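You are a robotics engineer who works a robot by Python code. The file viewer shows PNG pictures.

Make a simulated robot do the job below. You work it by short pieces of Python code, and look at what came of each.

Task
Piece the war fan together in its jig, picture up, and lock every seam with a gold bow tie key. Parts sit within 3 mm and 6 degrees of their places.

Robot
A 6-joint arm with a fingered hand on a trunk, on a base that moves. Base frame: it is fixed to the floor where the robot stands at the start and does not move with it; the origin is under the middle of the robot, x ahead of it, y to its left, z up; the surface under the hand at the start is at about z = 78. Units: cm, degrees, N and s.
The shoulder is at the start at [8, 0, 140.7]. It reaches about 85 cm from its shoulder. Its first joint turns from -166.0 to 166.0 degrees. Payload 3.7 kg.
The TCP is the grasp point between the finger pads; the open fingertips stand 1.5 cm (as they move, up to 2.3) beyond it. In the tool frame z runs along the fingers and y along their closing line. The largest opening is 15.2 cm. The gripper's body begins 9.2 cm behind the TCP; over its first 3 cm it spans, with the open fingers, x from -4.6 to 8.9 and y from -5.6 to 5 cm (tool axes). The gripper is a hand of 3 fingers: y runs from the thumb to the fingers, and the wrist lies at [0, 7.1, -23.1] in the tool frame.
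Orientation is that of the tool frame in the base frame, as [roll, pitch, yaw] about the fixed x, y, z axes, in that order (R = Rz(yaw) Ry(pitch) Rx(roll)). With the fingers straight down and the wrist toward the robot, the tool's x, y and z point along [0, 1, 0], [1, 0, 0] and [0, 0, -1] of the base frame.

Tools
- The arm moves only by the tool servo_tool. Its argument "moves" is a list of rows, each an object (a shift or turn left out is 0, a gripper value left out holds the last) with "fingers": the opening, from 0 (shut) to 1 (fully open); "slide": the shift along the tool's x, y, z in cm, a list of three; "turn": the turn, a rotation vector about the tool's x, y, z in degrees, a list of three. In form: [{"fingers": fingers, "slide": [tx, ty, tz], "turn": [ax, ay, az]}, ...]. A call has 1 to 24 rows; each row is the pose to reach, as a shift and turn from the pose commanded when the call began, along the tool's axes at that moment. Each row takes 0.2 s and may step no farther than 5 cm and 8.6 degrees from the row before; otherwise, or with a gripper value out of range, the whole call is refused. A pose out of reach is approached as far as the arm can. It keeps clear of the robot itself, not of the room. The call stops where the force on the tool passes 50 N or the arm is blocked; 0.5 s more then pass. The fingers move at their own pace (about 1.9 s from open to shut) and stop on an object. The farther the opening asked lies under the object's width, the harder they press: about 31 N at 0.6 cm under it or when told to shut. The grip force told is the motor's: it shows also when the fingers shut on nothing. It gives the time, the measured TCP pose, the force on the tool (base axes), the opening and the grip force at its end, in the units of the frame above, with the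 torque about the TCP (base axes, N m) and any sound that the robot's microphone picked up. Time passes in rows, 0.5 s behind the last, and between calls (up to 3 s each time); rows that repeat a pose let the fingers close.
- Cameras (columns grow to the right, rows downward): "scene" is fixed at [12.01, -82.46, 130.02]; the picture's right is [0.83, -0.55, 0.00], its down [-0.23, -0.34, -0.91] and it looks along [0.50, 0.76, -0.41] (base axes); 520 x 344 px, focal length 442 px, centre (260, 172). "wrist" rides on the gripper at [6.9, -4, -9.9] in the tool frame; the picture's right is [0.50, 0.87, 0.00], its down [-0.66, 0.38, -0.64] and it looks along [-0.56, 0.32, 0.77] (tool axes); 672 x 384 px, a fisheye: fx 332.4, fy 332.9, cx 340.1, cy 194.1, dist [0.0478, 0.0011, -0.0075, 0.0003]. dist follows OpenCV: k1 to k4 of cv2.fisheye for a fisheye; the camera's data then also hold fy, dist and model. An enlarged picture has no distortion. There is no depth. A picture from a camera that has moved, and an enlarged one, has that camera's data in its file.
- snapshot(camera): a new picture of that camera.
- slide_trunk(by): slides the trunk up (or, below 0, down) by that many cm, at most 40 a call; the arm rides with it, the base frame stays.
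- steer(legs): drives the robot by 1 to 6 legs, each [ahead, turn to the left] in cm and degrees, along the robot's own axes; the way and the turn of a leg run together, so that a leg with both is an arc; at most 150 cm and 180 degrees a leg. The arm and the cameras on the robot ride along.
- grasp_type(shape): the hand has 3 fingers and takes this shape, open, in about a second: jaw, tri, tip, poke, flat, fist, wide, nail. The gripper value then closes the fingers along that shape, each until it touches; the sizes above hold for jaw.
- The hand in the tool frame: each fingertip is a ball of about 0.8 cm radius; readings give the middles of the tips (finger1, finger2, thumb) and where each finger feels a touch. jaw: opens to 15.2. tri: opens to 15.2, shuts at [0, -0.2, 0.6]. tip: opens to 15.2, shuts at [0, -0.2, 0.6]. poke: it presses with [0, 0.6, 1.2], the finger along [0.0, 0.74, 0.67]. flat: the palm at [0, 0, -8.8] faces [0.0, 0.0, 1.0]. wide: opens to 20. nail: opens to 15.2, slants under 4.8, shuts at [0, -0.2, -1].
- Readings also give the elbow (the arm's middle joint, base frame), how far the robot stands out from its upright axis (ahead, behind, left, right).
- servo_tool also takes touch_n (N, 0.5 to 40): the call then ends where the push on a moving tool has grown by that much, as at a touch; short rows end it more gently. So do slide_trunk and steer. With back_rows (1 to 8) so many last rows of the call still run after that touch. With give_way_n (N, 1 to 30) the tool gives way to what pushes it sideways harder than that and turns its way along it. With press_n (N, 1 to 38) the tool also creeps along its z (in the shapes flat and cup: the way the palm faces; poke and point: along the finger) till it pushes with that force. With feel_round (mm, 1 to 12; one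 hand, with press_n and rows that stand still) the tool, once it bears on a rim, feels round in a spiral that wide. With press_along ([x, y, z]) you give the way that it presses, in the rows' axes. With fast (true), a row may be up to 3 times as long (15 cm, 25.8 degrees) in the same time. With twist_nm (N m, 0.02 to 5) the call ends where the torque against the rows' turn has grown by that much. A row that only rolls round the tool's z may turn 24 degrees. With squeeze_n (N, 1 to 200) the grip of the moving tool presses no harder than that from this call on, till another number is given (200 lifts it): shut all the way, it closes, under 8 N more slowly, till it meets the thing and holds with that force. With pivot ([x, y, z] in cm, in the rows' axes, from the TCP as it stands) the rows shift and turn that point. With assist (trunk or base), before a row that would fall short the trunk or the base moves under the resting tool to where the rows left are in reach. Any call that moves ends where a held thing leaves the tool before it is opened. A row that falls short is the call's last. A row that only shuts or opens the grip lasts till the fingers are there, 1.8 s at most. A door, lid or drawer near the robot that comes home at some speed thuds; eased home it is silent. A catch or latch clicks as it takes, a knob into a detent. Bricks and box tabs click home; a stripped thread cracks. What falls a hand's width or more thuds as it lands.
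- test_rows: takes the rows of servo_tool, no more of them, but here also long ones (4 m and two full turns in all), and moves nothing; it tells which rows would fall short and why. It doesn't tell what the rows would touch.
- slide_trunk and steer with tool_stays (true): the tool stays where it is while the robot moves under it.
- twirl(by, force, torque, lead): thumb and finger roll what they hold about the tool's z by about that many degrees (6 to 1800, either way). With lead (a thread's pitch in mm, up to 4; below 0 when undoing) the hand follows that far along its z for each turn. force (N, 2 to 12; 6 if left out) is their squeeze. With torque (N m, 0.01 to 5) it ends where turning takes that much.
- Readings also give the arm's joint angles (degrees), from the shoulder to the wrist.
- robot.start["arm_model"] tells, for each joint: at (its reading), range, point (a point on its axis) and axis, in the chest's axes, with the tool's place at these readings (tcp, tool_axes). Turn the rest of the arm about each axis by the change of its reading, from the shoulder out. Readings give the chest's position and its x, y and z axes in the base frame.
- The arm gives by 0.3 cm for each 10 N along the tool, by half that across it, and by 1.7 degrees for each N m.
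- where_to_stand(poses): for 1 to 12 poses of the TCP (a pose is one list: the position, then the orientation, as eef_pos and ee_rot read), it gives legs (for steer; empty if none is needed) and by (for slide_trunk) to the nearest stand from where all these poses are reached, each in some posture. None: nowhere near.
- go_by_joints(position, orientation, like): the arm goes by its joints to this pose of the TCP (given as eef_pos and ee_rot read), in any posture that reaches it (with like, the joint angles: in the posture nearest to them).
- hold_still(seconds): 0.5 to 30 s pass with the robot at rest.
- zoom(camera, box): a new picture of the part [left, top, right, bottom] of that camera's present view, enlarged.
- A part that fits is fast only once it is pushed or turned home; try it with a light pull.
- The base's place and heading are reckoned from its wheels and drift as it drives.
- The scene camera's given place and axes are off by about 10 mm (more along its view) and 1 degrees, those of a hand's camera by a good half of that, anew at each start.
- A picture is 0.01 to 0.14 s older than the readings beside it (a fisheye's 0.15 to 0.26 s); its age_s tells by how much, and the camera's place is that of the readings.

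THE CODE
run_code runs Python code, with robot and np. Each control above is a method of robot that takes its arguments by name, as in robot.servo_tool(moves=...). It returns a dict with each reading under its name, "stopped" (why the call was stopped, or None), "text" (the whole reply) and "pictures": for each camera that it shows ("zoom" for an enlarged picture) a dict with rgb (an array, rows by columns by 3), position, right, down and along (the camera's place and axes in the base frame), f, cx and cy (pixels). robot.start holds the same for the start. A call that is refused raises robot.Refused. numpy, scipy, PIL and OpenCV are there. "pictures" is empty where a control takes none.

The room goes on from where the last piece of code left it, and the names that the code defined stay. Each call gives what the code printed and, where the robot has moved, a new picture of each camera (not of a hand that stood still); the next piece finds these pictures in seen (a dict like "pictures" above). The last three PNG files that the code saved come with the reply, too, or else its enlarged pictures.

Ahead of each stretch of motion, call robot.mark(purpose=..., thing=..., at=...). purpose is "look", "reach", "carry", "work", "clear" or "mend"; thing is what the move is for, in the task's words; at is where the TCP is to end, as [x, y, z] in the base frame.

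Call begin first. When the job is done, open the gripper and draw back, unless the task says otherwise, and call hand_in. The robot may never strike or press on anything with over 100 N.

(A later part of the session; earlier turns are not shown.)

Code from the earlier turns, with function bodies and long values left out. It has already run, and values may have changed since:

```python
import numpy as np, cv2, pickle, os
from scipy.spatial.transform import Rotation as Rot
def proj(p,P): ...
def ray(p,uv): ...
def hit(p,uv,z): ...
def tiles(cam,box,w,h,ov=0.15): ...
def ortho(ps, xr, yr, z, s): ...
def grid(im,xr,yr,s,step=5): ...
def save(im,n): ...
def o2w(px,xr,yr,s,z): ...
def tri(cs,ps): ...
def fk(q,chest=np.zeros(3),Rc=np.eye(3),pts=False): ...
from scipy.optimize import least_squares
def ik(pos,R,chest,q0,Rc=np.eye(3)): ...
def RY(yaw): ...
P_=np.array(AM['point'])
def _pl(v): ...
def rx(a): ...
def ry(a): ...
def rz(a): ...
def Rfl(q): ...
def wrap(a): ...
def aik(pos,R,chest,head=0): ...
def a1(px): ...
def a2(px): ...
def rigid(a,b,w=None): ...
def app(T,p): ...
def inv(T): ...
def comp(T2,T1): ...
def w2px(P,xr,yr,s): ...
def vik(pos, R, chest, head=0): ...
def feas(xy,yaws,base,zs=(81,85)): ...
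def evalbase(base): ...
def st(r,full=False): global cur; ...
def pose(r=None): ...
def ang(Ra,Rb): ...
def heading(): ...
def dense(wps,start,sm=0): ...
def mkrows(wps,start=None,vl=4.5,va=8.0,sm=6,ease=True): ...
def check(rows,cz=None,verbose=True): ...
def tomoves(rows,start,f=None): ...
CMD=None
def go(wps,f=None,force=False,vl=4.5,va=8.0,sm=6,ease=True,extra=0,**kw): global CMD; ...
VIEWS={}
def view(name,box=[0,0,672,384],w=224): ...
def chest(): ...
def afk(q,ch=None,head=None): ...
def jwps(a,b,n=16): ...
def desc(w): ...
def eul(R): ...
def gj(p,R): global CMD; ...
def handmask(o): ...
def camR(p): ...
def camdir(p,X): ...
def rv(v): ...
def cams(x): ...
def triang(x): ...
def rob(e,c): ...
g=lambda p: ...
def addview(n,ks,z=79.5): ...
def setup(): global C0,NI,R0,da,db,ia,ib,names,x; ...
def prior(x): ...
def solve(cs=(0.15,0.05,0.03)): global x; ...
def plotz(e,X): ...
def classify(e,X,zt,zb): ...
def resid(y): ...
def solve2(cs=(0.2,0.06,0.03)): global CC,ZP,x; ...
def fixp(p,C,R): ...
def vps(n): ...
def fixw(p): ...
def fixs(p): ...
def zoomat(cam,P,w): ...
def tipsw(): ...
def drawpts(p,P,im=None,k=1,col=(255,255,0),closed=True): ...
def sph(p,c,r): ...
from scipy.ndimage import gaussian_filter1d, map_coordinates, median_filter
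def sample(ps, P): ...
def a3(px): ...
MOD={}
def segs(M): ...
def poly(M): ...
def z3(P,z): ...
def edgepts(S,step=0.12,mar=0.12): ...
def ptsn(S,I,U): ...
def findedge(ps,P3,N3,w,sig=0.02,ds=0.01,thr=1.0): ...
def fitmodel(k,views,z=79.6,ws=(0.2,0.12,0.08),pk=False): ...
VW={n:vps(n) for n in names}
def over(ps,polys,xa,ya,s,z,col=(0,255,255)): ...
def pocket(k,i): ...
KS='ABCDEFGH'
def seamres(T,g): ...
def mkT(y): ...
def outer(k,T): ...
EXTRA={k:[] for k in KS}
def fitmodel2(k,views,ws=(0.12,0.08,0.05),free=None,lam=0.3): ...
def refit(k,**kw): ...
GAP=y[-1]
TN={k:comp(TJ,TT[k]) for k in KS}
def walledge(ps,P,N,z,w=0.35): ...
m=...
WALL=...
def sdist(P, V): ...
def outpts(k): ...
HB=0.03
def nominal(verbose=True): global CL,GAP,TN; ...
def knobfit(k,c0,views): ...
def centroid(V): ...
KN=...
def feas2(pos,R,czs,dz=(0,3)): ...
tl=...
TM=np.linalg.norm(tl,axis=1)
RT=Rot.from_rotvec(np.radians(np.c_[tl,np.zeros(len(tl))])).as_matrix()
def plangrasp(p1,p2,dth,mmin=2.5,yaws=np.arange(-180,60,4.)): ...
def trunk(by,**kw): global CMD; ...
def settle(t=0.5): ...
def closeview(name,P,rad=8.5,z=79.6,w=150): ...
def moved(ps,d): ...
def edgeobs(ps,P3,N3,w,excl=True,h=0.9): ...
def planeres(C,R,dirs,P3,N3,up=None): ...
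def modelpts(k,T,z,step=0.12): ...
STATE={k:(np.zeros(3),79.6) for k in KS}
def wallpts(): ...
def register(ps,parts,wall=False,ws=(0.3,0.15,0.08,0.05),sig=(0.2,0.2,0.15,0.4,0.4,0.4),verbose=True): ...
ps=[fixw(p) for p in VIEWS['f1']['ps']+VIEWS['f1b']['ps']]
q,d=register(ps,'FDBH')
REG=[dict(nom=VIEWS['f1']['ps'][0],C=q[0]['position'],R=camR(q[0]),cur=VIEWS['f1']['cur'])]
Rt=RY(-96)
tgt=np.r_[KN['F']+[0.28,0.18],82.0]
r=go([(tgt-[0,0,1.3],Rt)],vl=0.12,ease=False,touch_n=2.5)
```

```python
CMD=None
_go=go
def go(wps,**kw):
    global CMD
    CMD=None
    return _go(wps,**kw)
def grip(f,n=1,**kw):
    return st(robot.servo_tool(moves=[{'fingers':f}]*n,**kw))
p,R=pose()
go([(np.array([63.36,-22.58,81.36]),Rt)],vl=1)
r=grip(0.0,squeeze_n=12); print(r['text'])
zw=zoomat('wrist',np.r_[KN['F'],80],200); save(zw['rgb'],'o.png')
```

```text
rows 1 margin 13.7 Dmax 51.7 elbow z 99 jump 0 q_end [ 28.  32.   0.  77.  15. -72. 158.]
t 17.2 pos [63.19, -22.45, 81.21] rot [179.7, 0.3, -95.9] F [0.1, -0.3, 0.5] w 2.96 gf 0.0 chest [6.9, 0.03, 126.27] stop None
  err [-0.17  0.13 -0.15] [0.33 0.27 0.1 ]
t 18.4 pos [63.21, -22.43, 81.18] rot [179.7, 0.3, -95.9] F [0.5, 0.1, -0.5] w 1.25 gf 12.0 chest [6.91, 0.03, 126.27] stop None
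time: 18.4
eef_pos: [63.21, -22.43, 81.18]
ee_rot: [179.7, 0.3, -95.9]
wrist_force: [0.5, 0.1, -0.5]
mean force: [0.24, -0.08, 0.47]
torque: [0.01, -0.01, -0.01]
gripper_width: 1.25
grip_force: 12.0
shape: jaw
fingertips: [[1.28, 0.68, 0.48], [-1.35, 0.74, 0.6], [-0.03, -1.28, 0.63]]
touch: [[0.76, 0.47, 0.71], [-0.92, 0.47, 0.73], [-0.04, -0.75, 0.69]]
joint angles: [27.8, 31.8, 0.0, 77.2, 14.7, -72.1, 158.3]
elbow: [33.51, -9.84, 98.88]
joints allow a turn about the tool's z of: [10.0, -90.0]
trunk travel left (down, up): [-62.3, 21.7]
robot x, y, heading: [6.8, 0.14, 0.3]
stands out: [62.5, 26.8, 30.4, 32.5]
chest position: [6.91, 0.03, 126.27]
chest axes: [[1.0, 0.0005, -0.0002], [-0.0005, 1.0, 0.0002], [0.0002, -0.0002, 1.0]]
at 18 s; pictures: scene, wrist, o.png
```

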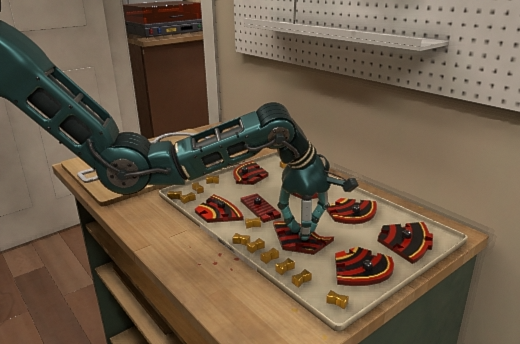

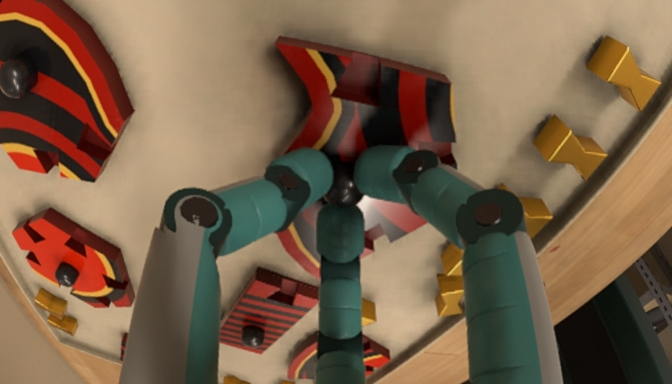

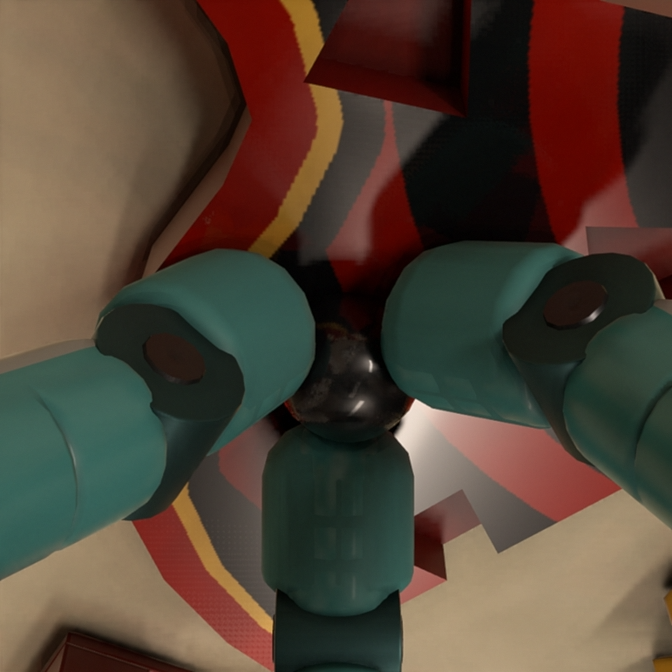

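```python
def fitpart(ps,k,T,z,ws=(0.3,0.15,0.08,0.05),full=False,R3=None,verbose=True,sig=(0.3,0.6,0.6)):
    # pose of part k: planar T (model->world) and top height z, optionally lean and height free
    c=np.r_[app(T,KN[k]),z]; P0,N0=modelpts(k,T,z,0.1); R3=np.eye(3) if R3 is None else R3
    def tf(d):
        R=rv(np.r_[d[4:6],d[2]])@R3; return (P0-c)@R.T+c+np.r_[d[:2],d[3]],N0@R.T,R
    d=np.zeros(6); C=ps[0]['position'];Rc=camR(ps[0]); sg=np.r_[0.5,0.5,3,sig if full else (1e-4,1e-4,1e-4)]
    for w in ws:
        P3,N3,R=tf(d); di,wt_,ok=edgeobs(ps,P3,N3,w)
        def f(d): P3,N3,R=tf(d); return planeres(C,Rc,di[ok],P3[ok],N3[ok],R[:,2])
        d=least_squares(lambda u:np.r_[0.5*wt_[ok]*rob(f(u*sg),w/3),u],d/sg).x*sg
    T2=comp(np.r_[c[:2]+d[:2]-rz(d[2])[:2,:2]@c[:2],d[2]],T); Rl=tf(d)[2]@rz(-d[2])
    lean=np.degrees(Rot.from_matrix(Rl).as_rotvec())
    if verbose: print('part',k,'knob',app(T2,KN[k]).round(3),'turn %.2f'%T2[2],'z %.3f'%(z+d[3]),'lean',lean[:2].round(2),'d',d[:3].round(2),'n',ok.sum(),'med %.3f'%np.median(np.abs(f(d))))
    return T2,z+d[3],Rl
def H4(R,p): M=np.eye(4);M[:3,:3]=R;M[:3,3]=p;return M
def part4(k,T,z,Rl=np.eye(3)): return H4(Rl@rz(T[2]),np.r_[app(T,KN[k]),z])   # frame at the knob's foot
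def cam4(ps): return H4(camR(ps[0]),ps[0]['position'])
def tool4(): p,R=pose(); return H4(R,p)
def allview(name,fine=None):
    view(name); ps=VIEWS[name]['ps']
    if fine is not None: view(name+'b',fine,140); ps=ps+VIEWS[name+'b']['ps']
    return [fixw(p) for p in ps]
ps=allview('f2',[200,0,480,280]); q,d=register(ps,'DBH')
T,z,Rl=fitpart(q,'F',np.zeros(3),79.6); fitpart(q,'F',T,79.6,full=True)
print('knob in tool',(np.linalg.inv(tool4())@cam4(ps)@np.linalg.inv(cam4(q))@part4('F',T,z))[:3,3].round(3))
REG.append(dict(nom=VIEWS['f2']['ps'][0],C=q[0]['position'],R=camR(q[0]),cur=VIEWS['f2']['cur']))
save(over(q,[app(T,poly(MOD['F']))],(55,70),(-31,-13),60,79.6),'o.png')
```

```text
reg [-0.01  -0.118 -0.083 -0.11   0.025 -0.081] n [143, 66, 106] med 0.007
part F knob [ 62.826 -22.701] turn -0.98 z 79.600 lean [0. 0.] d [-0.25  0.03 -0.98] n 212 med 0.006
part F knob [ 62.839 -22.713] turn -0.93 z 79.632 lean [-0.16  0.08] d [ 0.01 -0.01  0.05] n 220 med 0.005
knob in tool [0.182 0.356 1.484]
at 18 s; pictures: o.png
```

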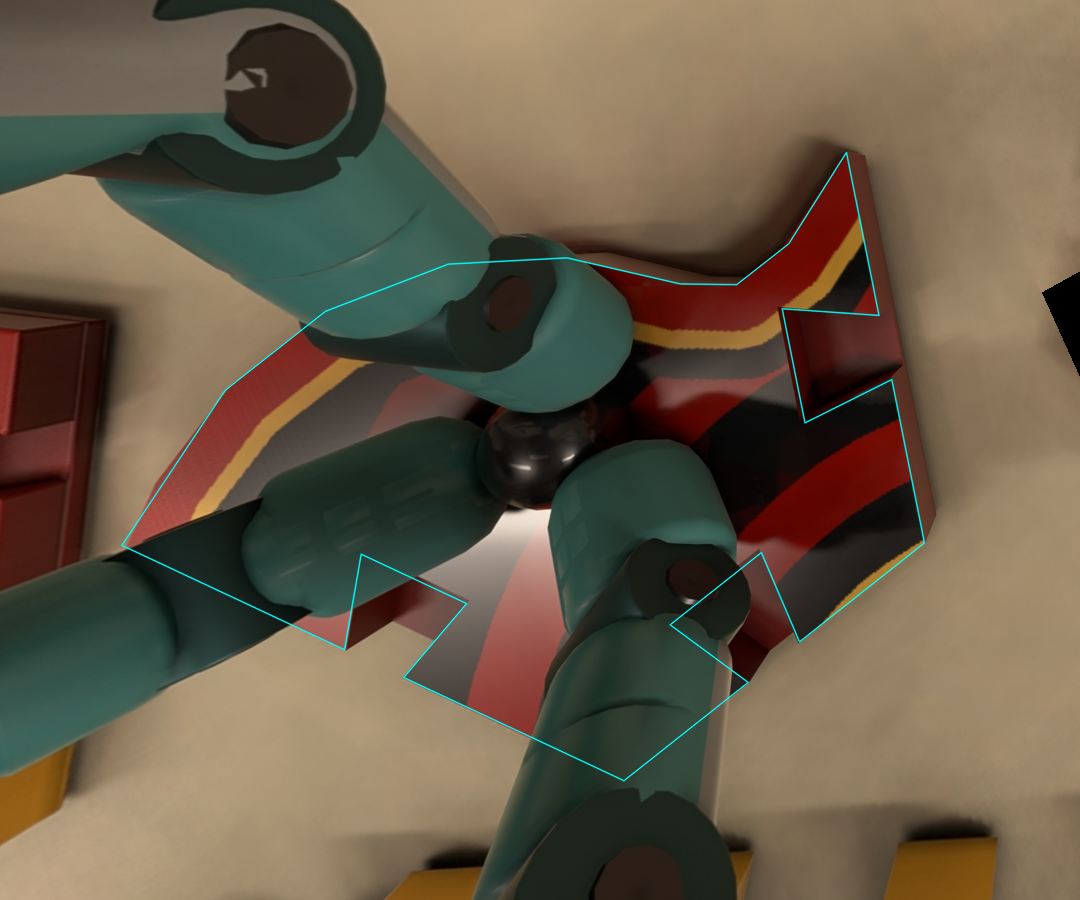

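```python
I4=np.linalg.inv
CT=I4(tool4())@cam4(ps); GC=np.array([0.26,0.2,-0.11])
HELD=I4(cam4(q))@part4('F',T,z)
def dpred(Tl):
    # local offset of the map's camera from the read one, by weighted neighbours
    W=[];D=[]
    for g in REG:
        c=g['cur']; p=np.array(c['eef_pos']); R=Rot.from_euler('xyz',c['ee_rot'],degrees=True).as_matrix(); n=fixw(g['nom'])
        w=np.exp(-np.sum((p-Tl[:3,3])**2)/(2*15**2)-ang(R,Tl[:3,:3])**2/(2*30**2)); W.append(w)
        D.append(np.r_[g['C']-n['position'],np.degrees(Rot.from_matrix(g['R']@camR(n).T).as_rotvec())])
    W=np.array(W); return W@np.array(D)/(W.sum()+0.02)
def toolfor(P4,held=None):
    Cm=P4@I4(HELD if held is None else held); d=dpred(Cm@I4(CT))
    Tl=H4(rv(-d[3:])@Cm[:3,:3],Cm[:3,3]-d[:3])@I4(CT); return Tl[:3,3],Tl[:3,:3]
def arc(a,b,zc,n=14,up=2.0,down=1.5):
    # rise, swing round the shoulder at height zc, sink
    (pa,Ra),(pb,Rb)=a,b; sh=(chest()+rz(heading())@P_[1])[:2]; pol=lambda p:(np.linalg.norm(p[:2]-sh),np.arctan2(*(p[:2]-sh)[::-1]))
    ra,ba=pol(pa);rb,bb=pol(pb); rvv=Rot.from_matrix(Rb@Ra.T).as_rotvec(); w=[]
    if up>0: w.append((pa+[0,0,up],Ra))
    L=np.linalg.norm(pb[:2]-pa[:2]); e=min(0.3,4/max(L,1))
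    for s in np.unique(np.r_[e/2,np.linspace(e,1-e,n),1-e/2]):
        r=ra+(rb-ra)*s; b_=ba+(bb-ba)*s; z=np.interp(s,[0,e/2,e,1-e,1-e/2,1],[pa[2]+up,(pa[2]+up)*0.25+0.75*zc,zc,zc,0.75*zc+0.25*(pb[2]+down),pb[2]+down])
        w.append((np.r_[sh+r*np.array([np.cos(b_),np.sin(b_)]),z],Rot.from_rotvec(rvv*s).as_matrix()@Ra))
    if down>0: w.append((pb+[0,0,down],Rb))
    return w+[(pb,Rb)]
CH=[]
def go(wps,f=None,force=False,vl=4.5,va=8.0,sm=6,ease=True,extra=0,start=None,**kw):
    start=start or pose(); rows=mkrows(wps,start,vl,va,sm,ease); rows+=[rows[-1]]*extra
    m,ez,jump=check(rows)
    if not force: assert m>0 and ez>90 and jump<45,'path fails'
    while rows:
        part,rows=rows[:24],rows[24:]; mv=tomoves(part,start,f)
        r=robot.servo_tool(moves=mv,**kw); start=part[-1]; CH.append(dict(mv=mv,kw=kw,before=cur,after={k:v for k,v in r.items() if k!='pictures'}))
        if r['stopped']: break
    st(r); p,R=pose()
    print('  err',(p-start[0]).round(2),np.degrees(Rot.from_matrix(R@start[1].T).as_rotvec()).round(2),r['joint angles'])
    return r
def shifted(T,dxy): return np.r_[T[:2]+dxy,T[2]]
def outward(k): v=app(TN[k],KN[k])-app(TN['B'],KN['B']); return v/np.linalg.norm(v)
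b=toolfor(part4('F',shifted(TN['F'],-1.0*outward('F')),81.15)); print(b[0])
robot.mark(purpose='carry',thing='lower left part of the war fan',at=toolfor(part4('F',TN['F'],80.8))[0].round(1).tolist())
r=go(arc(pose(),b,87.0,up=2.5,down=2.0),extra=2); print(r['fingertips'],r.get('touch'))
```

```text
[56.52421111 42.38473991 82.63272975]
rows 21 margin 11.7 Dmax 57.3 elbow z 99 jump 5 q_end [-42.  46.   0.  52.  23. -66. 143.]
t 23.1 pos [56.85, 42.25, 82.39] rot [179.5, -0.1, -15.1] F [-1.1, -0.4, 2.1] w 1.22 gf 12.9 chest [6.85, 0.04, 126.27] stop None
  err [ 0.33 -0.13 -0.24] [-0.25 -0.23 -0.28] [-41.5, 46.9, 0.0, 50.9, 22.6, -65.0, 143.0]
[[1.28, 0.68, 0.48], [-1.35, 0.74, 0.6], [-0.03, -1.28, 0.63]] [[0.79, 0.51, 0.76], [-0.9, 0.52, 0.73], [0.01, -0.7, 0.76]]
at 23 s; pictures: scene, wrist
```

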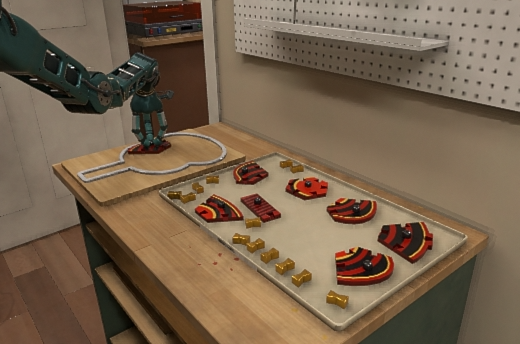

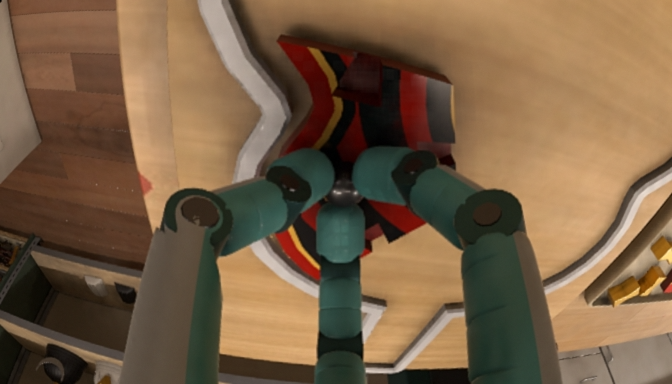

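```python
def heldpose(q,k):
    P4=cam4(q)@HELD; th=np.degrees(np.arctan2(P4[1,0]-P4[0,1],P4[0,0]+P4[1,1])); T=np.r_[P4[:2,3]-rz(th)[:2,:2]@KN[k],th]
    return T,P4[2,3],P4[:3,:3]@rz(-th)
def addreg(name,q): REG.append(dict(nom=VIEWS[name]['ps'][0],C=q[0]['position'],R=camR(q[0]),cur=VIEWS[name]['cur']))
ps=allview('f3',[200,0,480,280]); T,z,Rl=heldpose(ps,'F')
Pf=app(T,poly(MOD['F']))
q,d=register(ps,'',wall=True,ws=(0.6,0.3,0.15,0.08),sig=(0.4,0.4,0.2,0.4,0.4,0.4))
T,z,Rl=heldpose(q,'F'); T,z,Rl=fitpart(q,'F',T,z,full=True,R3=Rl)
print('target',app(TN['F'],KN['F']).round(3),TN['F'][2])
o=over(q,[WALL],(33,70),(20,51),30,80.2); save(o,'o1.png')
save(over(q,[app(T,poly(MOD['F']))],(47,64),(35,49),60,z),'o2.png')
```

```text
reg [-0.07   0.33  -0.203  0.004 -0.024  0.034] n [278] med 0.003
part F knob [56.93  42.242] turn 79.05 z 80.810 lean [-0.07 -0.04] d [ 0.03  0.03 -0.85] n 217 med 0.006
target [56.09  42.846] 80.1812885477249
at 23 s; pictures: o1.png, o2.png
```

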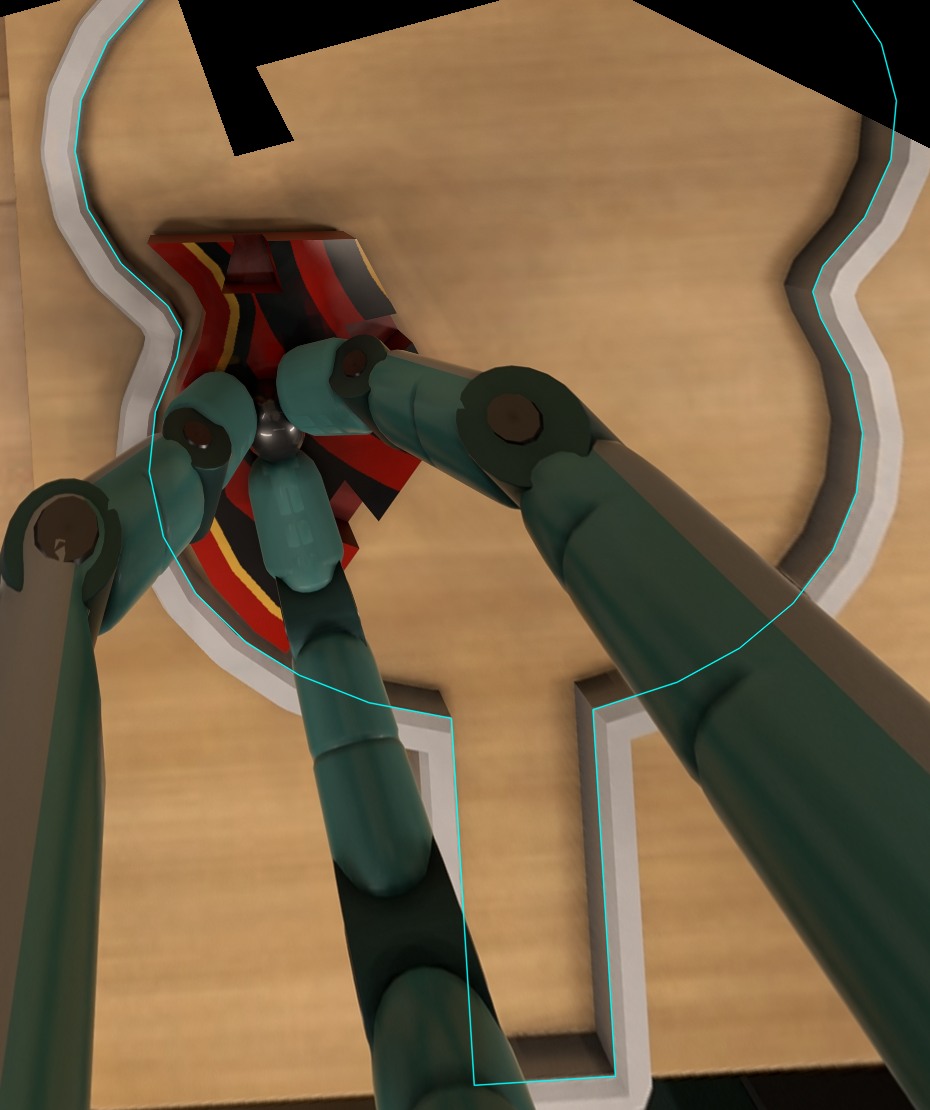

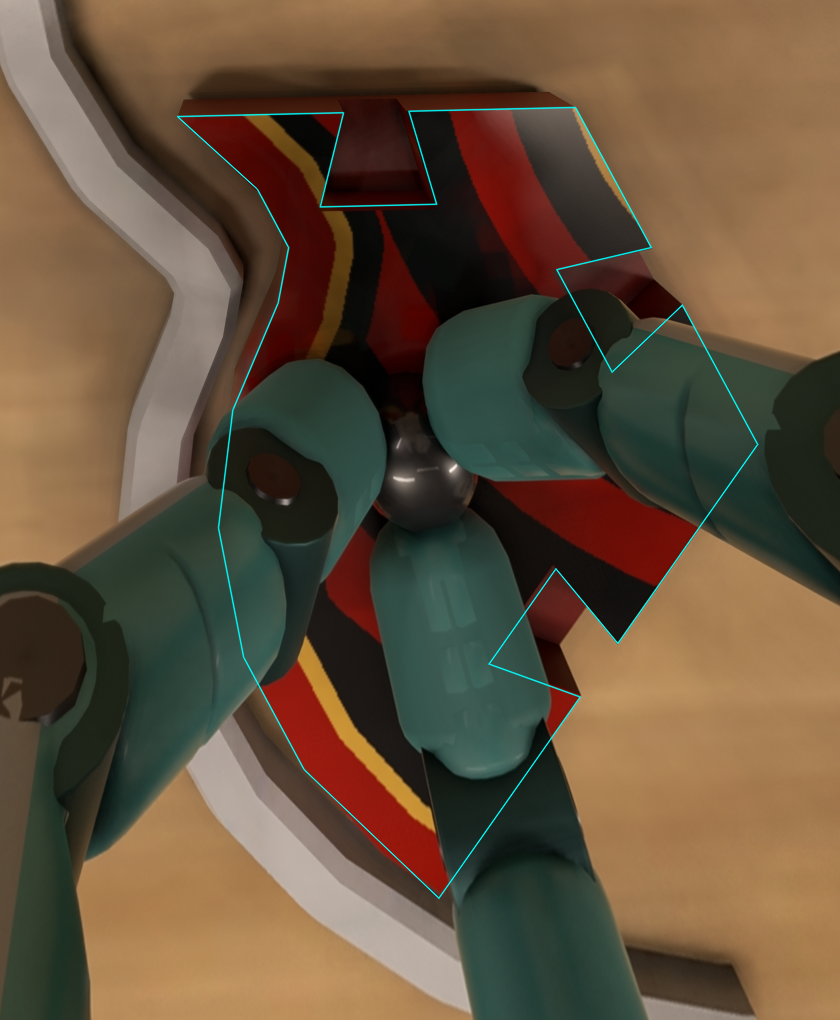

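```python
addreg('f3',q)
def relto(Pm,Pt):
    # tool pose that takes the held thing from its measured pose to the target
    p,R=pose(); dR=Pt[:3,:3]@Pm[:3,:3].T; return Pt[:3,3]+dR@(p-Pm[:3,3]),dR@R
b=relto(part4('F',T,z),part4('F',TN['F'],z+0.06))
r=go([b],vl=0.3,extra=2)
def measure(name,k,others,full=True,fine=[200,0,480,280],ws=(0.3,0.15,0.08,0.05),wall=True):
    global HELD
    ps=allview(name,fine); ps=moved(ps,dpred(tool4())); q,d=register(ps,others,wall=wall,ws=ws)
    T,z,Rl=heldpose(q,k); T,z,Rl=fitpart(q,k,T,z,full=full,R3=Rl,ws=ws); HELD=I4(cam4(q))@part4(k,T,z,Rl); addreg(name,q)
    if wall: print('  off target',(app(T,KN[k])-app(TN[k],KN[k])).round(3),round(wrap(T[2]-TN[k][2]),2))
    return q,T,z,Rl
q,T,z,Rl=measure('f4','F','')
save(over(q,[app(T,poly(MOD['F']))],(47,64),(35,49),60,z),'o.png')
```

```text
rows 7 margin 14.4 Dmax 57.5 elbow z 105 jump 0 q_end [-42.  46.   0.  52.  23. -66. 143.]
t 24.6 pos [55.86, 42.98, 82.53] rot [179.6, 0.2, -14.1] F [1.0, -0.6, 0.0] w 1.17 gf 8.2 chest [6.92, 0.03, 126.27] stop None
  err [-0.15  0.13  0.08] [ 0.17  0.27 -0.13] [-42.5, 46.5, 0.0, 51.7, 22.7, -65.5, 143.3]
reg [ 0.157 -0.017 -0.04  -0.07  -0.374  0.175] n [176] med 0.012
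part F knob [56.243 42.779] turn 80.33 z 80.689 lean [-0.19 -0.34] d [ 0.05  0.01 -0.65] n 230 med 0.006
  off target [ 0.153 -0.067] 0.15
at 25 s; pictures: scene, wrist, o.png
```

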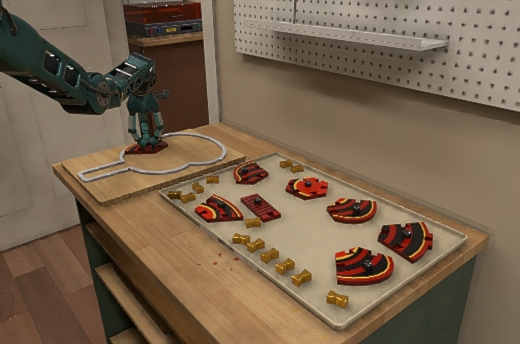

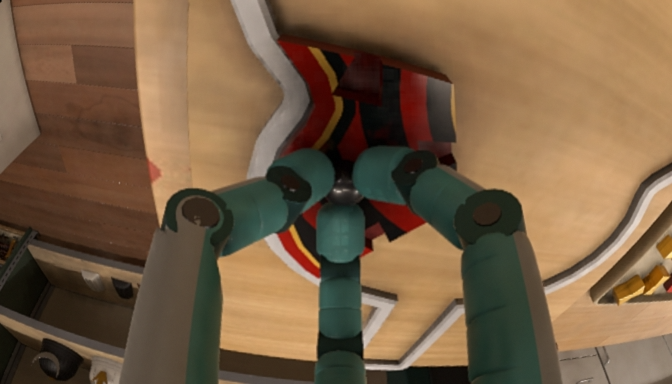

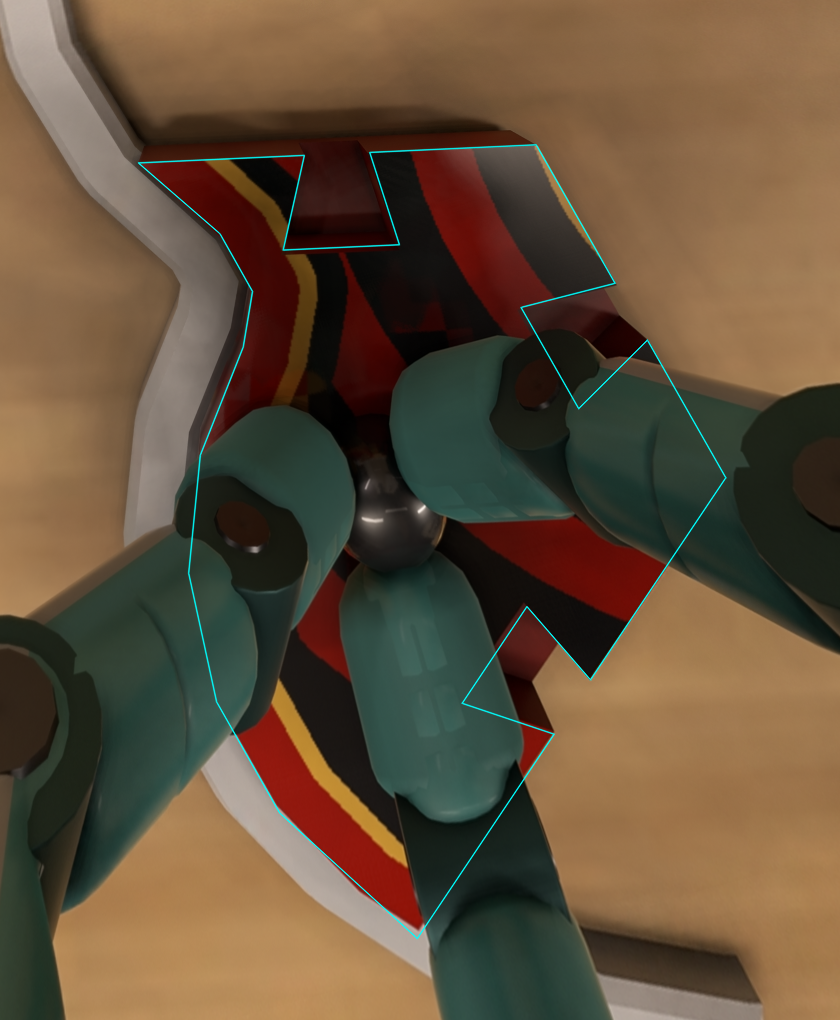

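```python
REG.pop()
P,N=wallpts()
for nm,ps_ in (('v1',VW['v1']),('v2',VW['v2']),('s',VW['s']),('f3',[fixp(p,REG[-1]['C'],REG[-1]['R']) for p in VIEWS['f3']['ps']+VIEWS['f3b']['ps']])):
    o=np.arange(0.6,2.0,0.01); c,ok=sample(ps_,z3(P[:,None]+N[:,None]*o[None,:,None],80.2)); g=gaussian_filter1d(c[...,2],2,axis=1,order=1); j=g.argmin(1)
    d=ps_[0]['position']-z3(P,80.2); lean=-(d[:,:2]*N).sum(1)/d[:,2]; ok=ok.all(1)&(g.min(1)<-2)
    print(nm,[(l,round(float(np.median(o[j][m])),3),round(float(np.std(o[j][m])),2)) for l in (-1.2,-.8,-.5,-.3,-.1,.1,.3,.5,.7,.9,1.1,1.3,1.6,2) if (m:=ok&(np.abs(lean-l)<0.1)).sum()>4])
```

```text
v1 [(-0.1, 1.16, 0.05), (0.1, 1.17, 0.08), (0.3, 1.16, 0.14), (0.5, 1.16, 0.04), (0.7, 1.15, 0.02), (1.1, 1.2, 0.15)]
v2 [(-0.5, 1.17, 0.04), (-0.3, 1.17, 0.01), (-0.1, 1.19, 0.03), (0.1, 1.18, 0.01), (0.3, 1.16, 0.06), (0.5, 1.16, 0.03), (0.7, 1.16, 0.01), (0.9, 1.16, 0.07), (1.1, 1.2, 0.06), (1.3, 1.25, 0.02)]
s [(0.1, 1.17, 0.04), (0.3, 1.18, 0.03), (0.5, 1.17, 0.03), (0.7, 1.14, 0.02)]
f3 [(-0.3, 1.16, 0.0), (0.1, 1.16, 0.0), (0.3, 1.16, 0.03), (0.9, 1.18, 0.02), (1.1, 1.19, 0.12), (1.3, 1.25, 0.01), (1.6, 1.31, 0.06), (2, 1.39, 0.01)]
at 25 s; pictures: none, as the robot has not moved
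```

```python
KEYS_IN=[]   # (polygon, top z) of things that may hide edges
def hidden(C,P3,occ,mar=0.25):
    h=np.zeros(len(P3),bool)
    for V,zt in occ:
        for dz in (0,0.4,0.8):
            z=zt-dz; m=P3[:,2]<z-0.05
            if m.any():
                Q=P3[m]+(C-P3[m])*((z-P3[m,2])/(C[2]-P3[m,2]))[:,None]; h[np.where(m)[0][sdist(Q[:,:2],V)<mar]]=True
    return h
BASEW=robot.snapshot(camera='wrist')['pictures']['wrist']
def fingermask(ps,P3):
    uv=proj(fixp(BASEW,ps[0]['position'],camR(ps[0])),P3); w=cur['gripper_width']; a=float(np.interp(w,[1.2,4.5,15],[0,30,70]))
    return (uv[:,1]>170)&(((uv[:,0]>115-a)&(uv[:,0]<245-a))|((uv[:,0]>435+a)&(uv[:,0]<560+a)))
def register(ps,parts,wall=False,occ=(),ws=(0.3,0.15,0.08,0.05),sig=(0.2,0.2,0.15,0.4,0.4,0.4),verbose=True,dbg=None):
    PN=[modelpts(k,*STATE[k]) for k in parts]; d=np.zeros(6); C0_=ps[0]['position'];R0_=camR(ps[0])
    occ=list(occ)+KEYS_IN; allocc=occ+[(app(STATE[k][0],MOD[k]['V']),STATE[k][1]) for k in KS if STATE[k][1]>80]
    for w in ws:
        q=moved(ps,d); A=[]; C=q[0]['position']
        for k,(P3,N3) in zip(parts,PN):
            di,wt_,ok=edgeobs(q,P3,N3,w); ok&=~hidden(C,P3-[0,0,0.1],occ)&~fingermask(q,P3)
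            for k2 in KS:
                if k2!=k and STATE[k2][1]>80 and STATE[k][1]>80: ok&=sdist(P3[:,:2],app(STATE[k2][0],poly(MOD[k2])))>w*2+0.1
            A.append((di[ok],wt_[ok],P3[ok],N3[ok]))
        if wall:
            P,N=wallpts(); off,lean,ok=walledge(q,P,N,80.2,w+0.06); P3=z3(P,80.2); dist=np.linalg.norm(P3-C0_,axis=1); ok&=(lean>0.12)&(lean<2.6)&(dist<40)
            ok&=~hidden(C,P3,allocc,w+0.2)&~fingermask(q,P3); ww=np.minimum(1,15/dist)/np.sqrt(1+lean**2)
            A.append((camdir(q[0],z3(P+N*off[:,None],80.2))[ok],ww[ok],P3[ok],z3(N,0)[ok]))
            Po=P+N*(1.165+0.225*(lean-0.95).clip(0))[:,None]; off,_,ok=walledge(q,Po,-N,80.2,w+0.06); P3=z3(Po,80.2)
            ok&=(lean>-1.2)&(lean<2.2)&(dist<40)&(np.abs(sdist(P+N*1.165,WALL)-1.165)<0.01)&~hidden(C,P3,allocc,w+0.1)&~fingermask(q,P3)
            A.append((camdir(q[0],z3(Po-N*off[:,None],80.2))[ok],0.7*ww[ok],P3[ok],z3(N,0)[ok]))
        di,wt_,P3,N3=[np.concatenate([a[i] for a in A]) for i in range(4)]
        f=lambda d:planeres(C0_+d[:3],rv(d[3:])@R0_,di,P3,N3)
        d=least_squares(lambda d:np.r_[0.5*wt_*rob(f(d),w/3),d/np.array(sig)],d).x
    if verbose: print('reg',d.round(3),'n',[len(a[0]) for a in A],'med %.3f'%np.median(np.abs(f(d))))
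    return moved(ps,d),d
def measure(name,k,others,full=True,fine=[200,0,480,280],ws=(0.3,0.15,0.08,0.05),wall=True,fresh=True,pws=None):
    global HELD
    ps=allview(name,fine) if fresh else [fixw(p) for p in VIEWS[name]['ps']+VIEWS[name+'b']['ps']]
    ps=moved(ps,dpred(tool4())); T,z,Rl=heldpose(ps,k); q,d=register(ps,others,wall=wall,ws=ws,occ=[(app(T,MOD[k]['V']),z+0.1)])
    T,z,Rl=heldpose(q,k); T,z,Rl=fitpart(q,k,T,z,full=full,R3=Rl,ws=pws or ws); HELD=I4(cam4(q))@part4(k,T,z,Rl); addreg(name,q)
    if wall: print('  off target',(app(T,KN[k])-app(TN[k],KN[k])).round(3),round(wrap(T[2]-TN[k][2]),2))
    return q,T,z,Rl
q,T,z,Rl=measure('f4','F','',fresh=False)
d_=-sdist(app(T,outpts('F')),WALL); print(d_.round(2))
```

```text
reg [ 0.045  0.118  0.027  0.037 -0.02   0.091] n [231, 259] med 0.004
part F knob [56.055 42.947] turn 80.25 z 80.803 lean [-0.08 -0.  ] d [ 0.  0. -0.] n 236 med 0.006
  off target [-0.035  0.101] 0.07
[-0.03  0.06  0.07  0.05  0.04  0.02  0.01 -0.01 -0.01 -0.   -0.    0.
  0.    0.    0.    0.01  0.01  0.01  0.    0.02  0.02  0.02  0.02  0.
  0.   -0.02 -0.02  0.02  0.01 -0.01]
at 25 s; pictures: none, as the robot has not moved
```

```python
TN0=dict(TN)
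def nominal2(cl=0.025):
    global TN,GAP
    OP={k:outpts(k) for k in KS if k!='B'}
    def mk(y): return {k:y[3*i:3*i+3] for i,k in enumerate(KS)}
    def res(y):
        T=mk(y); sr=seamres(T,y[-1]); sr[-1,0]-=HB
        return np.r_[3*sr.ravel(),np.concatenate([-sdist(app(T[k],OP[k]),WALL)-(cl if k!='H' else 0.13)  for k in OP])]
    y=least_squares(res,np.r_[np.concatenate([TN[k] for k in KS]),0.15],loss='soft_l1',f_scale=0.03).x; TN=mk(y);GAP=y[-1]
    print('gap %.3f'%GAP); print(seamres(TN,GAP).round(2).T); print({k:(app(TN[k],KN[k]).round(2).tolist(),round(float(wrap(TN[k][2])),1)) for k in KS})
nominal2()
STATE['F']=(T,80.8)
best=[]
for px in [(62,31),(63,32),(63,34),(64,33),(62,34),(61,33)]:
  for d1 in (150,155,160):
    o=plangrasp(np.r_[KN['G'],81.2],np.r_[px,82.5],d1,yaws=np.arange(-130,-90,2.)).get('++')
    o2=plangrasp(np.r_[px,82.4],np.r_[app(TN['G'],KN['G']),82.5],TN['G'][2]-d1,yaws=np.arange(-60,-10,2.)).get('++')
    f=lambda o: None if o is None else (float(o['yaw']),o['tilt'].tolist(),float(o['m']),np.array(o['c1']).tolist(),np.array(o['c2']).tolist())
    print(px,d1,f(o),f(o2))
```

```text
gap 0.146
[[-0.03 -0.01  0.06  0.    0.    0.01  0.01  0.05 -0.01 -0.   -0.   -0.
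  -0.04]
 [ 0.   -0.02 -0.01 -0.    0.    0.01  0.    0.    0.06 -0.   -0.   -0.03
  -0.05]
 [-0.01  0.   -0.01  0.   -0.01 -0.01  0.01 -0.01 -0.    0.    0.   -0.
  -0.01]]
{'A': ([55.65, 25.49], 130.2), 'B': ([61.16, 34.37], 50.1), 'C': ([71.5, 34.65], 1.1), 'D': ([66.84, 24.77], 20.1), 'E': ([50.43, 34.5], -119.9), 'F': ([56.05, 42.93], 80.2), 'G': ([66.94, 44.44], 160.0), 'H': ([38.64, 33.12], 99.9)}
(62, 31) 150 (-114.0, [0.0, 0.0], 6.2, [103.0, 124.0], [118.0, 121.0]) (-46.0, [5.8, 1.6], 6.0, [121.0, 139.0], [100.0, 112.0])
(62, 31) 155 (-116.0, [0.0, 0.0], 4.4, [106.0, 124.0], [118.0, 121.0]) (-42.0, [5.8, 1.6], 6.1, [118.0, 139.0], [100.0, 112.0])
(62, 31) 160 (-118.0, [0.0, 0.0], 3.1, [118.0, 124.0], [118.0, 121.0]) (-40.0, [3.9, 1.0], 2.6, [118.0, 139.0], [106.0, 106.0])
(63, 32) 150 (-116.0, [0.0, 0.0], 5.8, [106.0, 124.0], [112.0, 118.0]) (-46.0, [5.8, 1.6], 6.0, [121.0, 139.0], [100.0, 112.0])
(63, 32) 155 (-118.0, [0.0, 0.0], 4.2, [118.0, 124.0], [115.0, 118.0]) (-42.0, [5.8, 1.6], 6.1, [118.0, 139.0], [100.0, 112.0])
(63, 32) 160 (-118.0, [1.4, 1.4], 3.7, [118.0, 124.0], [115.0, 115.0]) (-40.0, [3.9, 1.0], 2.6, [115.0, 136.0], [106.0, 106.0])
(63, 34) 150 (-116.0, [0.0, 0.0], 4.8, [106.0, 124.0], [106.0, 115.0]) (-44.0, [5.8, 1.6], 5.6, [118.0, 136.0], [100.0, 112.0])
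(63, 34) 155 (-118.0, [0.0, 0.0], 4.0, [118.0, 124.0], [109.0, 112.0]) (-42.0, [5.8, 1.6], 6.1, [115.0, 136.0], [100.0, 112.0])
(63, 34) 160 (-118.0, [-0.5, 1.9], 3.7, [118.0, 124.0], [112.0, 112.0]) (-40.0, [3.9, 1.0], 2.6, [115.0, 136.0], [106.0, 106.0])
(64, 33) 150 (-118.0, [0.0, 0.0], 4.2, [118.0, 124.0], [103.0, 112.0]) (-46.0, [5.8, 1.6], 6.0, [121.0, 136.0], [100.0, 112.0])
(64, 33) 155 (-118.0, [1.4, 1.4], 4.0, [118.0, 124.0], [109.0, 112.0]) (-42.0, [5.8, 1.6], 6.1, [115.0, 136.0], [100.0, 112.0])
(64, 33) 160 (-118.0, [0.0, 2.0], 2.7, [118.0, 124.0], [109.0, 109.0]) (-40.0, [3.9, 1.0], 2.6, [115.0, 136.0], [106.0, 106.0])
(62, 34) 150 (-116.0, [0.0, 0.0], 5.8, [106.0, 124.0], [112.0, 118.0]) (-44.0, [5.8, 1.6], 5.6, [121.0, 139.0], [100.0, 112.0])
(62, 34) 155 (-118.0, [0.0, 0.0], 4.2, [118.0, 124.0], [112.0, 115.0]) (-42.0, [5.8, 1.6], 6.1, [118.0, 139.0], [100.0, 112.0])
(62, 34) 160 (-118.0, [0.0, 0.0], 2.9, [118.0, 124.0], [112.0, 112.0]) (-40.0, [3.9, 1.0], 2.6, [115.0, 136.0], [106.0, 106.0])
(61, 33) 150 (-114.0, [0.0, 0.0], 6.4, [103.0, 124.0], [115.0, 121.0]) (-46.0, [5.8, 1.6], 5.6, [130.0, 139.0], [100.0, 112.0])
(61, 33) 155 (-116.0, [0.0, 0.0], 5.5, [106.0, 124.0], [118.0, 121.0]) (-42.0, [5.8, 1.6], 6.1, [118.0, 139.0], [100.0, 112.0])
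(61, 33) 160 (-118.0, [0.0, 0.0], 4.2, [118.0, 124.0], [118.0, 118.0]) (-40.0, [3.9, 1.0], 2.6, [118.0, 139.0], [106.0, 106.0])
at 25 s; pictures: none, as the robot has not moved
```

```python
def plan1(p1,p2,dth,cz,yaws,mmin=3,side=1,tmax=12,dz=(0,2.5)):
    sel=TM<=tmax+.01; R1=np.array([RY(y) for y in yaws])[:,None]@RT[sel][None]
    m1,s1=feas2(p1,R1,[cz],dz); m2,s2=feas2(p2,rz(dth)@R1,[cz],dz); m=np.where((s1[0]==side)&(s2[0]==side),np.minimum(m1[0],m2[0]),-99)
    if not (m>mmin).any(): return None
    sc=np.where(m>mmin,np.minimum(m,15)*0.1-TM[sel][None],-999); i,j=np.unravel_index(sc.argmax(),sc.shape)
    return dict(R=R1[i,j],yaw=float(yaws[i]),tilt=tl[sel][j].round(1).tolist(),t=float(TM[sel][j].round()),m=float(m[i,j].round(1)))
res_=[]
for cz in (106,109,112,115):
  for px in [(63,33),(64,33),(65,33),(64,35),(63,35),(66,33)]:
    for d1 in (145,150,155,160):
      a=plan1(np.r_[KN['G'],81.2],np.r_[px,82.4],d1,cz,np.arange(-126,-100,2.))
      b=a and plan1(np.r_[px,82.4],np.r_[app(TN['G'],KN['G']),82.4],TN['G'][2]-d1,cz,np.arange(-56,-14,2.))
      if a and b: res_.append((a['t']+b['t'],cz,px,d1,a,b))
res_.sort(key=lambda r:(r[0],-min(r[4]['m'],r[5]['m'])))
for r_ in res_[:8]: print(r_[:4],[{k:v for k,v in o.items() if k!='R'} for o in r_[4:]])
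```

```text
(8.0, 115, (63, 35), 145) [{'yaw': -116.0, 'tilt': [0.0, 0.0], 't': 0.0, 'm': 3.1}, {'yaw': -42.0, 'tilt': [6.9, 4.0], 't': 8.0, 'm': 3.1}]
(10.0, 115, (64, 33), 145) [{'yaw': -116.0, 'tilt': [0.0, 0.0], 't': 0.0, 'm': 3.4}, {'yaw': -46.0, 'tilt': [5.0, 8.7], 't': 10.0, 'm': 3.3}]
(10.0, 115, (64, 33), 150) [{'yaw': -116.0, 'tilt': [-0.5, 1.9], 't': 2.0, 'm': 4.4}, {'yaw': -44.0, 'tilt': [5.7, 5.7], 't': 8.0, 'm': 3.2}]
(10.0, 115, (63, 35), 150) [{'yaw': -116.0, 'tilt': [-0.5, 1.9], 't': 2.0, 'm': 4.0}, {'yaw': -38.0, 'tilt': [6.9, 4.0], 't': 8.0, 'm': 3.2}]
(12.0, 115, (65, 33), 150) [{'yaw': -116.0, 'tilt': [-1.0, 3.9], 't': 4.0, 'm': 3.9}, {'yaw': -42.0, 'tilt': [6.9, 4.0], 't': 8.0, 'm': 3.9}]
(12.0, 115, (65, 33), 145) [{'yaw': -114.0, 'tilt': [-1.0, 3.9], 't': 4.0, 'm': 5.7}, {'yaw': -44.0, 'tilt': [6.9, 4.0], 't': 8.0, 'm': 3.7}]
(12.0, 115, (64, 35), 150) [{'yaw': -116.0, 'tilt': [-1.0, 3.9], 't': 4.0, 'm': 3.7}, {'yaw': -42.0, 'tilt': [6.9, 4.0], 't': 8.0, 'm': 4.2}]
(12.0, 115, (63, 35), 155) [{'yaw': -116.0, 'tilt': [0.0, 4.0], 't': 4.0, 'm': 4.4}, {'yaw': -34.0, 'tilt': [6.9, 4.0], 't': 8.0, 'm': 3.4}]
at 25 s; pictures: none, as the robot has not moved
```

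```python
PG=[r_ for r_ in res_ if r_[2]==(64,33) and r_[3]==150][0]
def hand_at(knob_xy,ztop,R,clear=0.12):
    # tool position that centres the fingers on a knob with the lowest fingertip `clear` above the part
    low=max((R@np.array([1.75*np.cos(a),1.75*np.sin(a),0.62]))[2]*-1 for a in np.radians([30,150,270]))+0.98
    c=R@np.array([0,0,0.7]); pm=np.r_[np.asarray(knob_xy)-c[:2],ztop+low+clear]-R@GC
    Cm=H4(R,pm)@CT; d=dpred(H4(R,pm)); Tl=H4(R,Cm[:3,3]-d[:3])@H4(np.eye(3),-CT[:3,3])
    return Tl[:3,3]-np.cross(np.radians(d[3:]),pm-Cm[:3,3])
print(hand_at([62.83,-22.70],79.6,RY(-95.9),0),'(was 63.21 -22.43 81.2 with the knob at tool -0.08,0.15)')
robot.mark(purpose='clear',thing='lower left part of the war fan',at=[55.9,43,86])
grip(0.2)
R1=PG[4]['R']; pg=hand_at(KN['G'],79.6,R1); print(pg)
robot.mark(purpose='reach',thing='upper left part of the war fan',at=pg.round(1).tolist())
dz=115-chest()[2]
w=arc(pose(),(pg+[0,0,4.5-dz],R1),96,up=3,down=0); 
w=[(np.r_[p[:2],np.interp(i,[0,3,len(w)-1],[85.5,88.5,w[-1][0][2]])],R) for i,(p,R) in enumerate(w)]
go(w)
trunk(dz); settle()
ps=allview('g1',[200,0,480,280]); q,d=register(moved(ps,dpred(tool4())),'GD'); addreg('g1',q)
save(over(q,[poly(MOD[k]) for k in 'GE'],(56,88),(-45,-28),40,79.6),'o.png')
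```

```text
[ 63.07164533 -22.34962658  81.20483752] (was 63.21 -22.43 81.2 with the knob at tool -0.08,0.15)
t 25.8 pos [55.96, 42.96, 82.44] rot [179.6, 0.3, -14.1] F [-0.6, 0.0, 0.5] w 2.96 gf 0.0 chest [6.89, 0.06, 126.27] stop None
[ 65.38289769 -38.13510569  81.35638534]
rows 23 margin 3.7 Dmax 56.8 elbow z 105 jump 4 q_end [ 38.  60.   0.  56.   6. -76. 168.]
t 30.8 pos [65.42, -38.15, 97.2] rot [179.8, -1.8, -115.9] F [0.2, 0.7, 0.1] w 2.92 gf 0.0 chest [6.89, 0.02, 126.27] stop None
  err [ 0.04 -0.01  0.07] [-0.02 -0.34  0.1 ] [37.7, 59.7, 0.0, 56.1, 6.3, -76.4, 168.3]
t 32.7 pos [65.46, -38.25, 85.95] rot [179.7, -2.0, -115.8] F [0.4, 1.5, 0.2] w 2.92 gf 0.0 chest [6.98, -0.14, 115.01] stop None
t 33.2 pos [65.45, -38.25, 85.93] rot [179.7, -2.0, -115.8] F [0.5, 0.0, -0.5] w 2.92 gf 0.1 chest [6.99, -0.15, 115.01] stop None
reg [-0.122 -0.131 -0.044 -0.013  0.007  0.056] n [152, 28] med 0.003
at 33 s; pictures: scene, wrist, o.png
```

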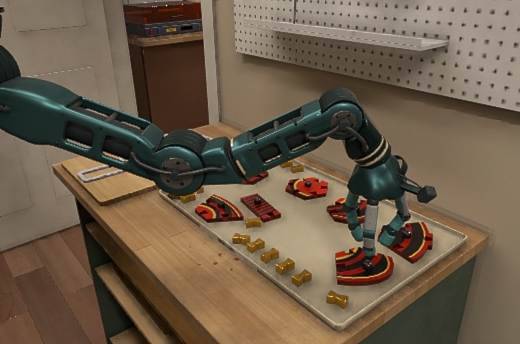

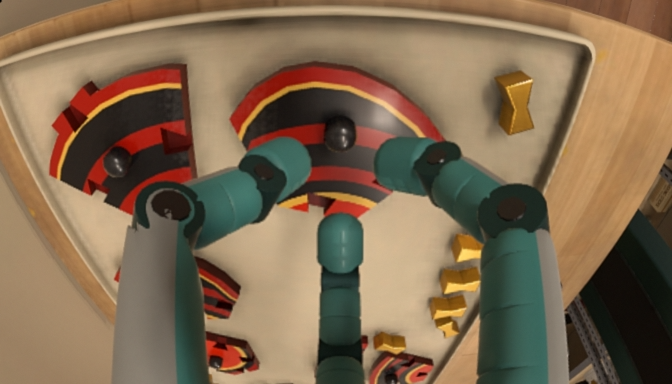

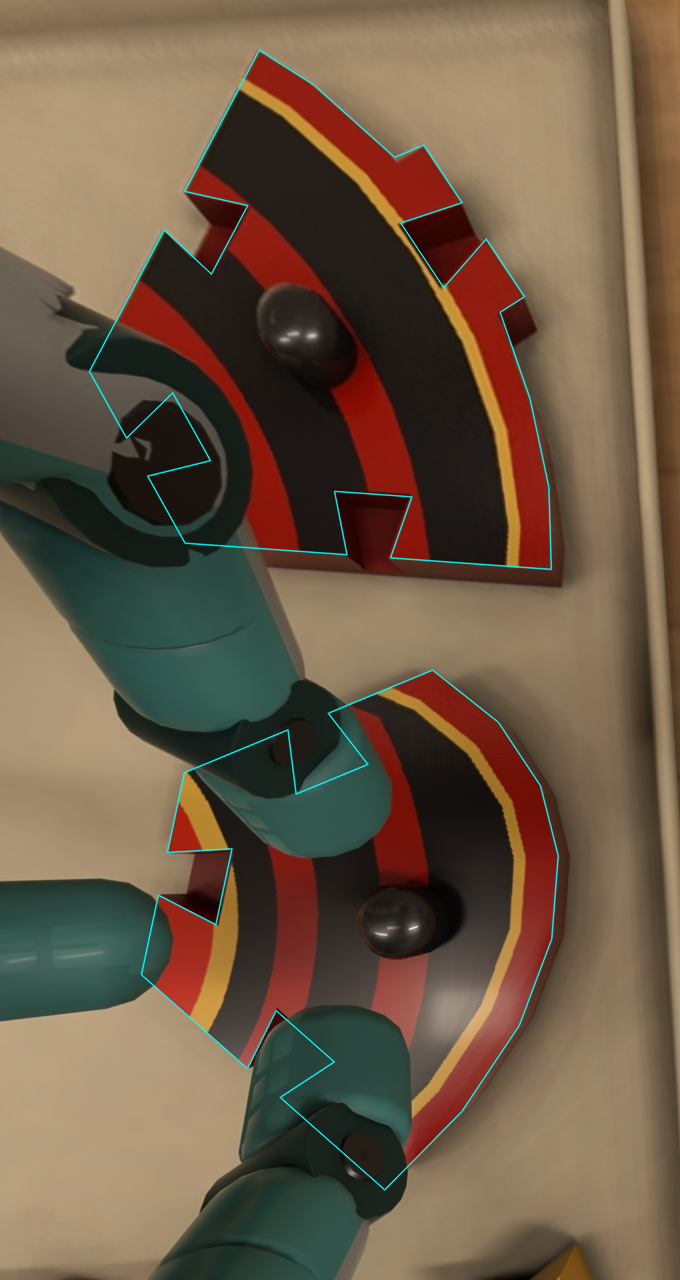

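```python
EXTRA['G'].append((q,np.zeros(3),79.6)); EXTRA['E'].append((q,np.zeros(3),79.6))
def dlocal(name,q):
    n=fixw(VIEWS[name]['ps'][0]); return np.r_[q[0]['position']-n['position'],np.degrees(Rot.from_matrix(camR(q[0])@camR(n).T).as_rotvec())]
def hand_at(knob_xy,ztop,R,clear=0.12,d=None):
    low=max((R@np.array([1.75*np.cos(a),1.75*np.sin(a),0.62]))[2]*-1 for a in np.radians([30,150,270]))+0.98
    c=R@np.array([0,0,0.7]); pm=np.r_[np.asarray(knob_xy)-c[:2],ztop+low+clear]-R@GC
    Cm=H4(R,pm)@CT; d=dpred(H4(R,pm)) if d is None else d
    return pm-d[:3]-np.cross(np.radians(d[3:]),pm-Cm[:3,3])
def descend_grip(pg,R,sq=12,tol=0.17,f=None):
    go([(pg,R)],vl=1.3,f=f); p,_=pose(); e=p-pg
    if np.linalg.norm(e[:2])>0.3 or e[2]>tol: go([(pg,R)],vl=0.15)
    r=grip(0.0,squeeze_n=sq); print(r['fingertips'],r.get('touch')); return r
pg=hand_at(KN['G'],79.6,R1,d=dlocal('g1',q)); print(pg)
descend_grip(pg,R1)
def grabbed(name,k,others,wall=False):
    global HELD
    ps=moved(allview(name,[200,0,480,280]),dpred(tool4())); T,z=STATE[k]; q,d=register(ps,others,wall=wall,occ=[(app(T,MOD[k]['V']),z)]); addreg(name,q)
    T,z,Rl=fitpart(q,k,T,z,ws=(0.4,0.2,0.1,0.05)); HELD=I4(cam4(q))@part4(k,T,z); STATE[k]=(T,79.0)
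    print('knob in tool',((CT@HELD)[:3,3]-GC).round(2)); return q,T,z
q,T,z=grabbed('g2','G','ED')
```

```text
[ 65.51531691 -38.00268113  81.4030224 ]
rows 5 margin 3.8 Dmax 57.2 elbow z 99 jump 2 q_end [ 37.  57.   0.  53.   6. -70. 168.]
t 34.6 pos [65.54, -38.02, 81.37] rot [179.6, -1.8, -115.9] F [-0.2, 0.1, -0.4] w 2.92 gf 0.0 chest [7.0, -0.14, 115.01] stop None
  err [ 0.02 -0.02 -0.03] [ 0.07 -0.16  0.1 ] [37.4, 56.5, 0.0, 52.9, 6.3, -70.1, 167.7]
t 36.1 pos [65.46, -37.84, 81.45] rot [179.8, -2.0, -115.8] F [0.4, 0.1, 0.4] w 1.15 gf 4.6 chest [6.99, -0.14, 115.01] stop None
[[1.43, 0.79, 0.64], [-1.24, 0.7, 0.48], [-0.05, -1.04, 0.57]] [[0.89, 0.61, 0.93], [-0.79, 0.64, 0.79], [0.01, -0.54, 0.87]]
reg [-0.004 -0.027 -0.003  0.125  0.016  0.129] n [166, 18] med 0.003
part G knob [ 64.911 -38.373] turn -0.22 z 79.600 lean [ 0. -0.] d [-0.15  0.04 -0.22] n 157 med 0.007
knob in tool [0.05 0.23 1.88]
at 36 s; pictures: scene, wrist, 337_zoom.png, 338_zoom.png, 339_zoom.png
```

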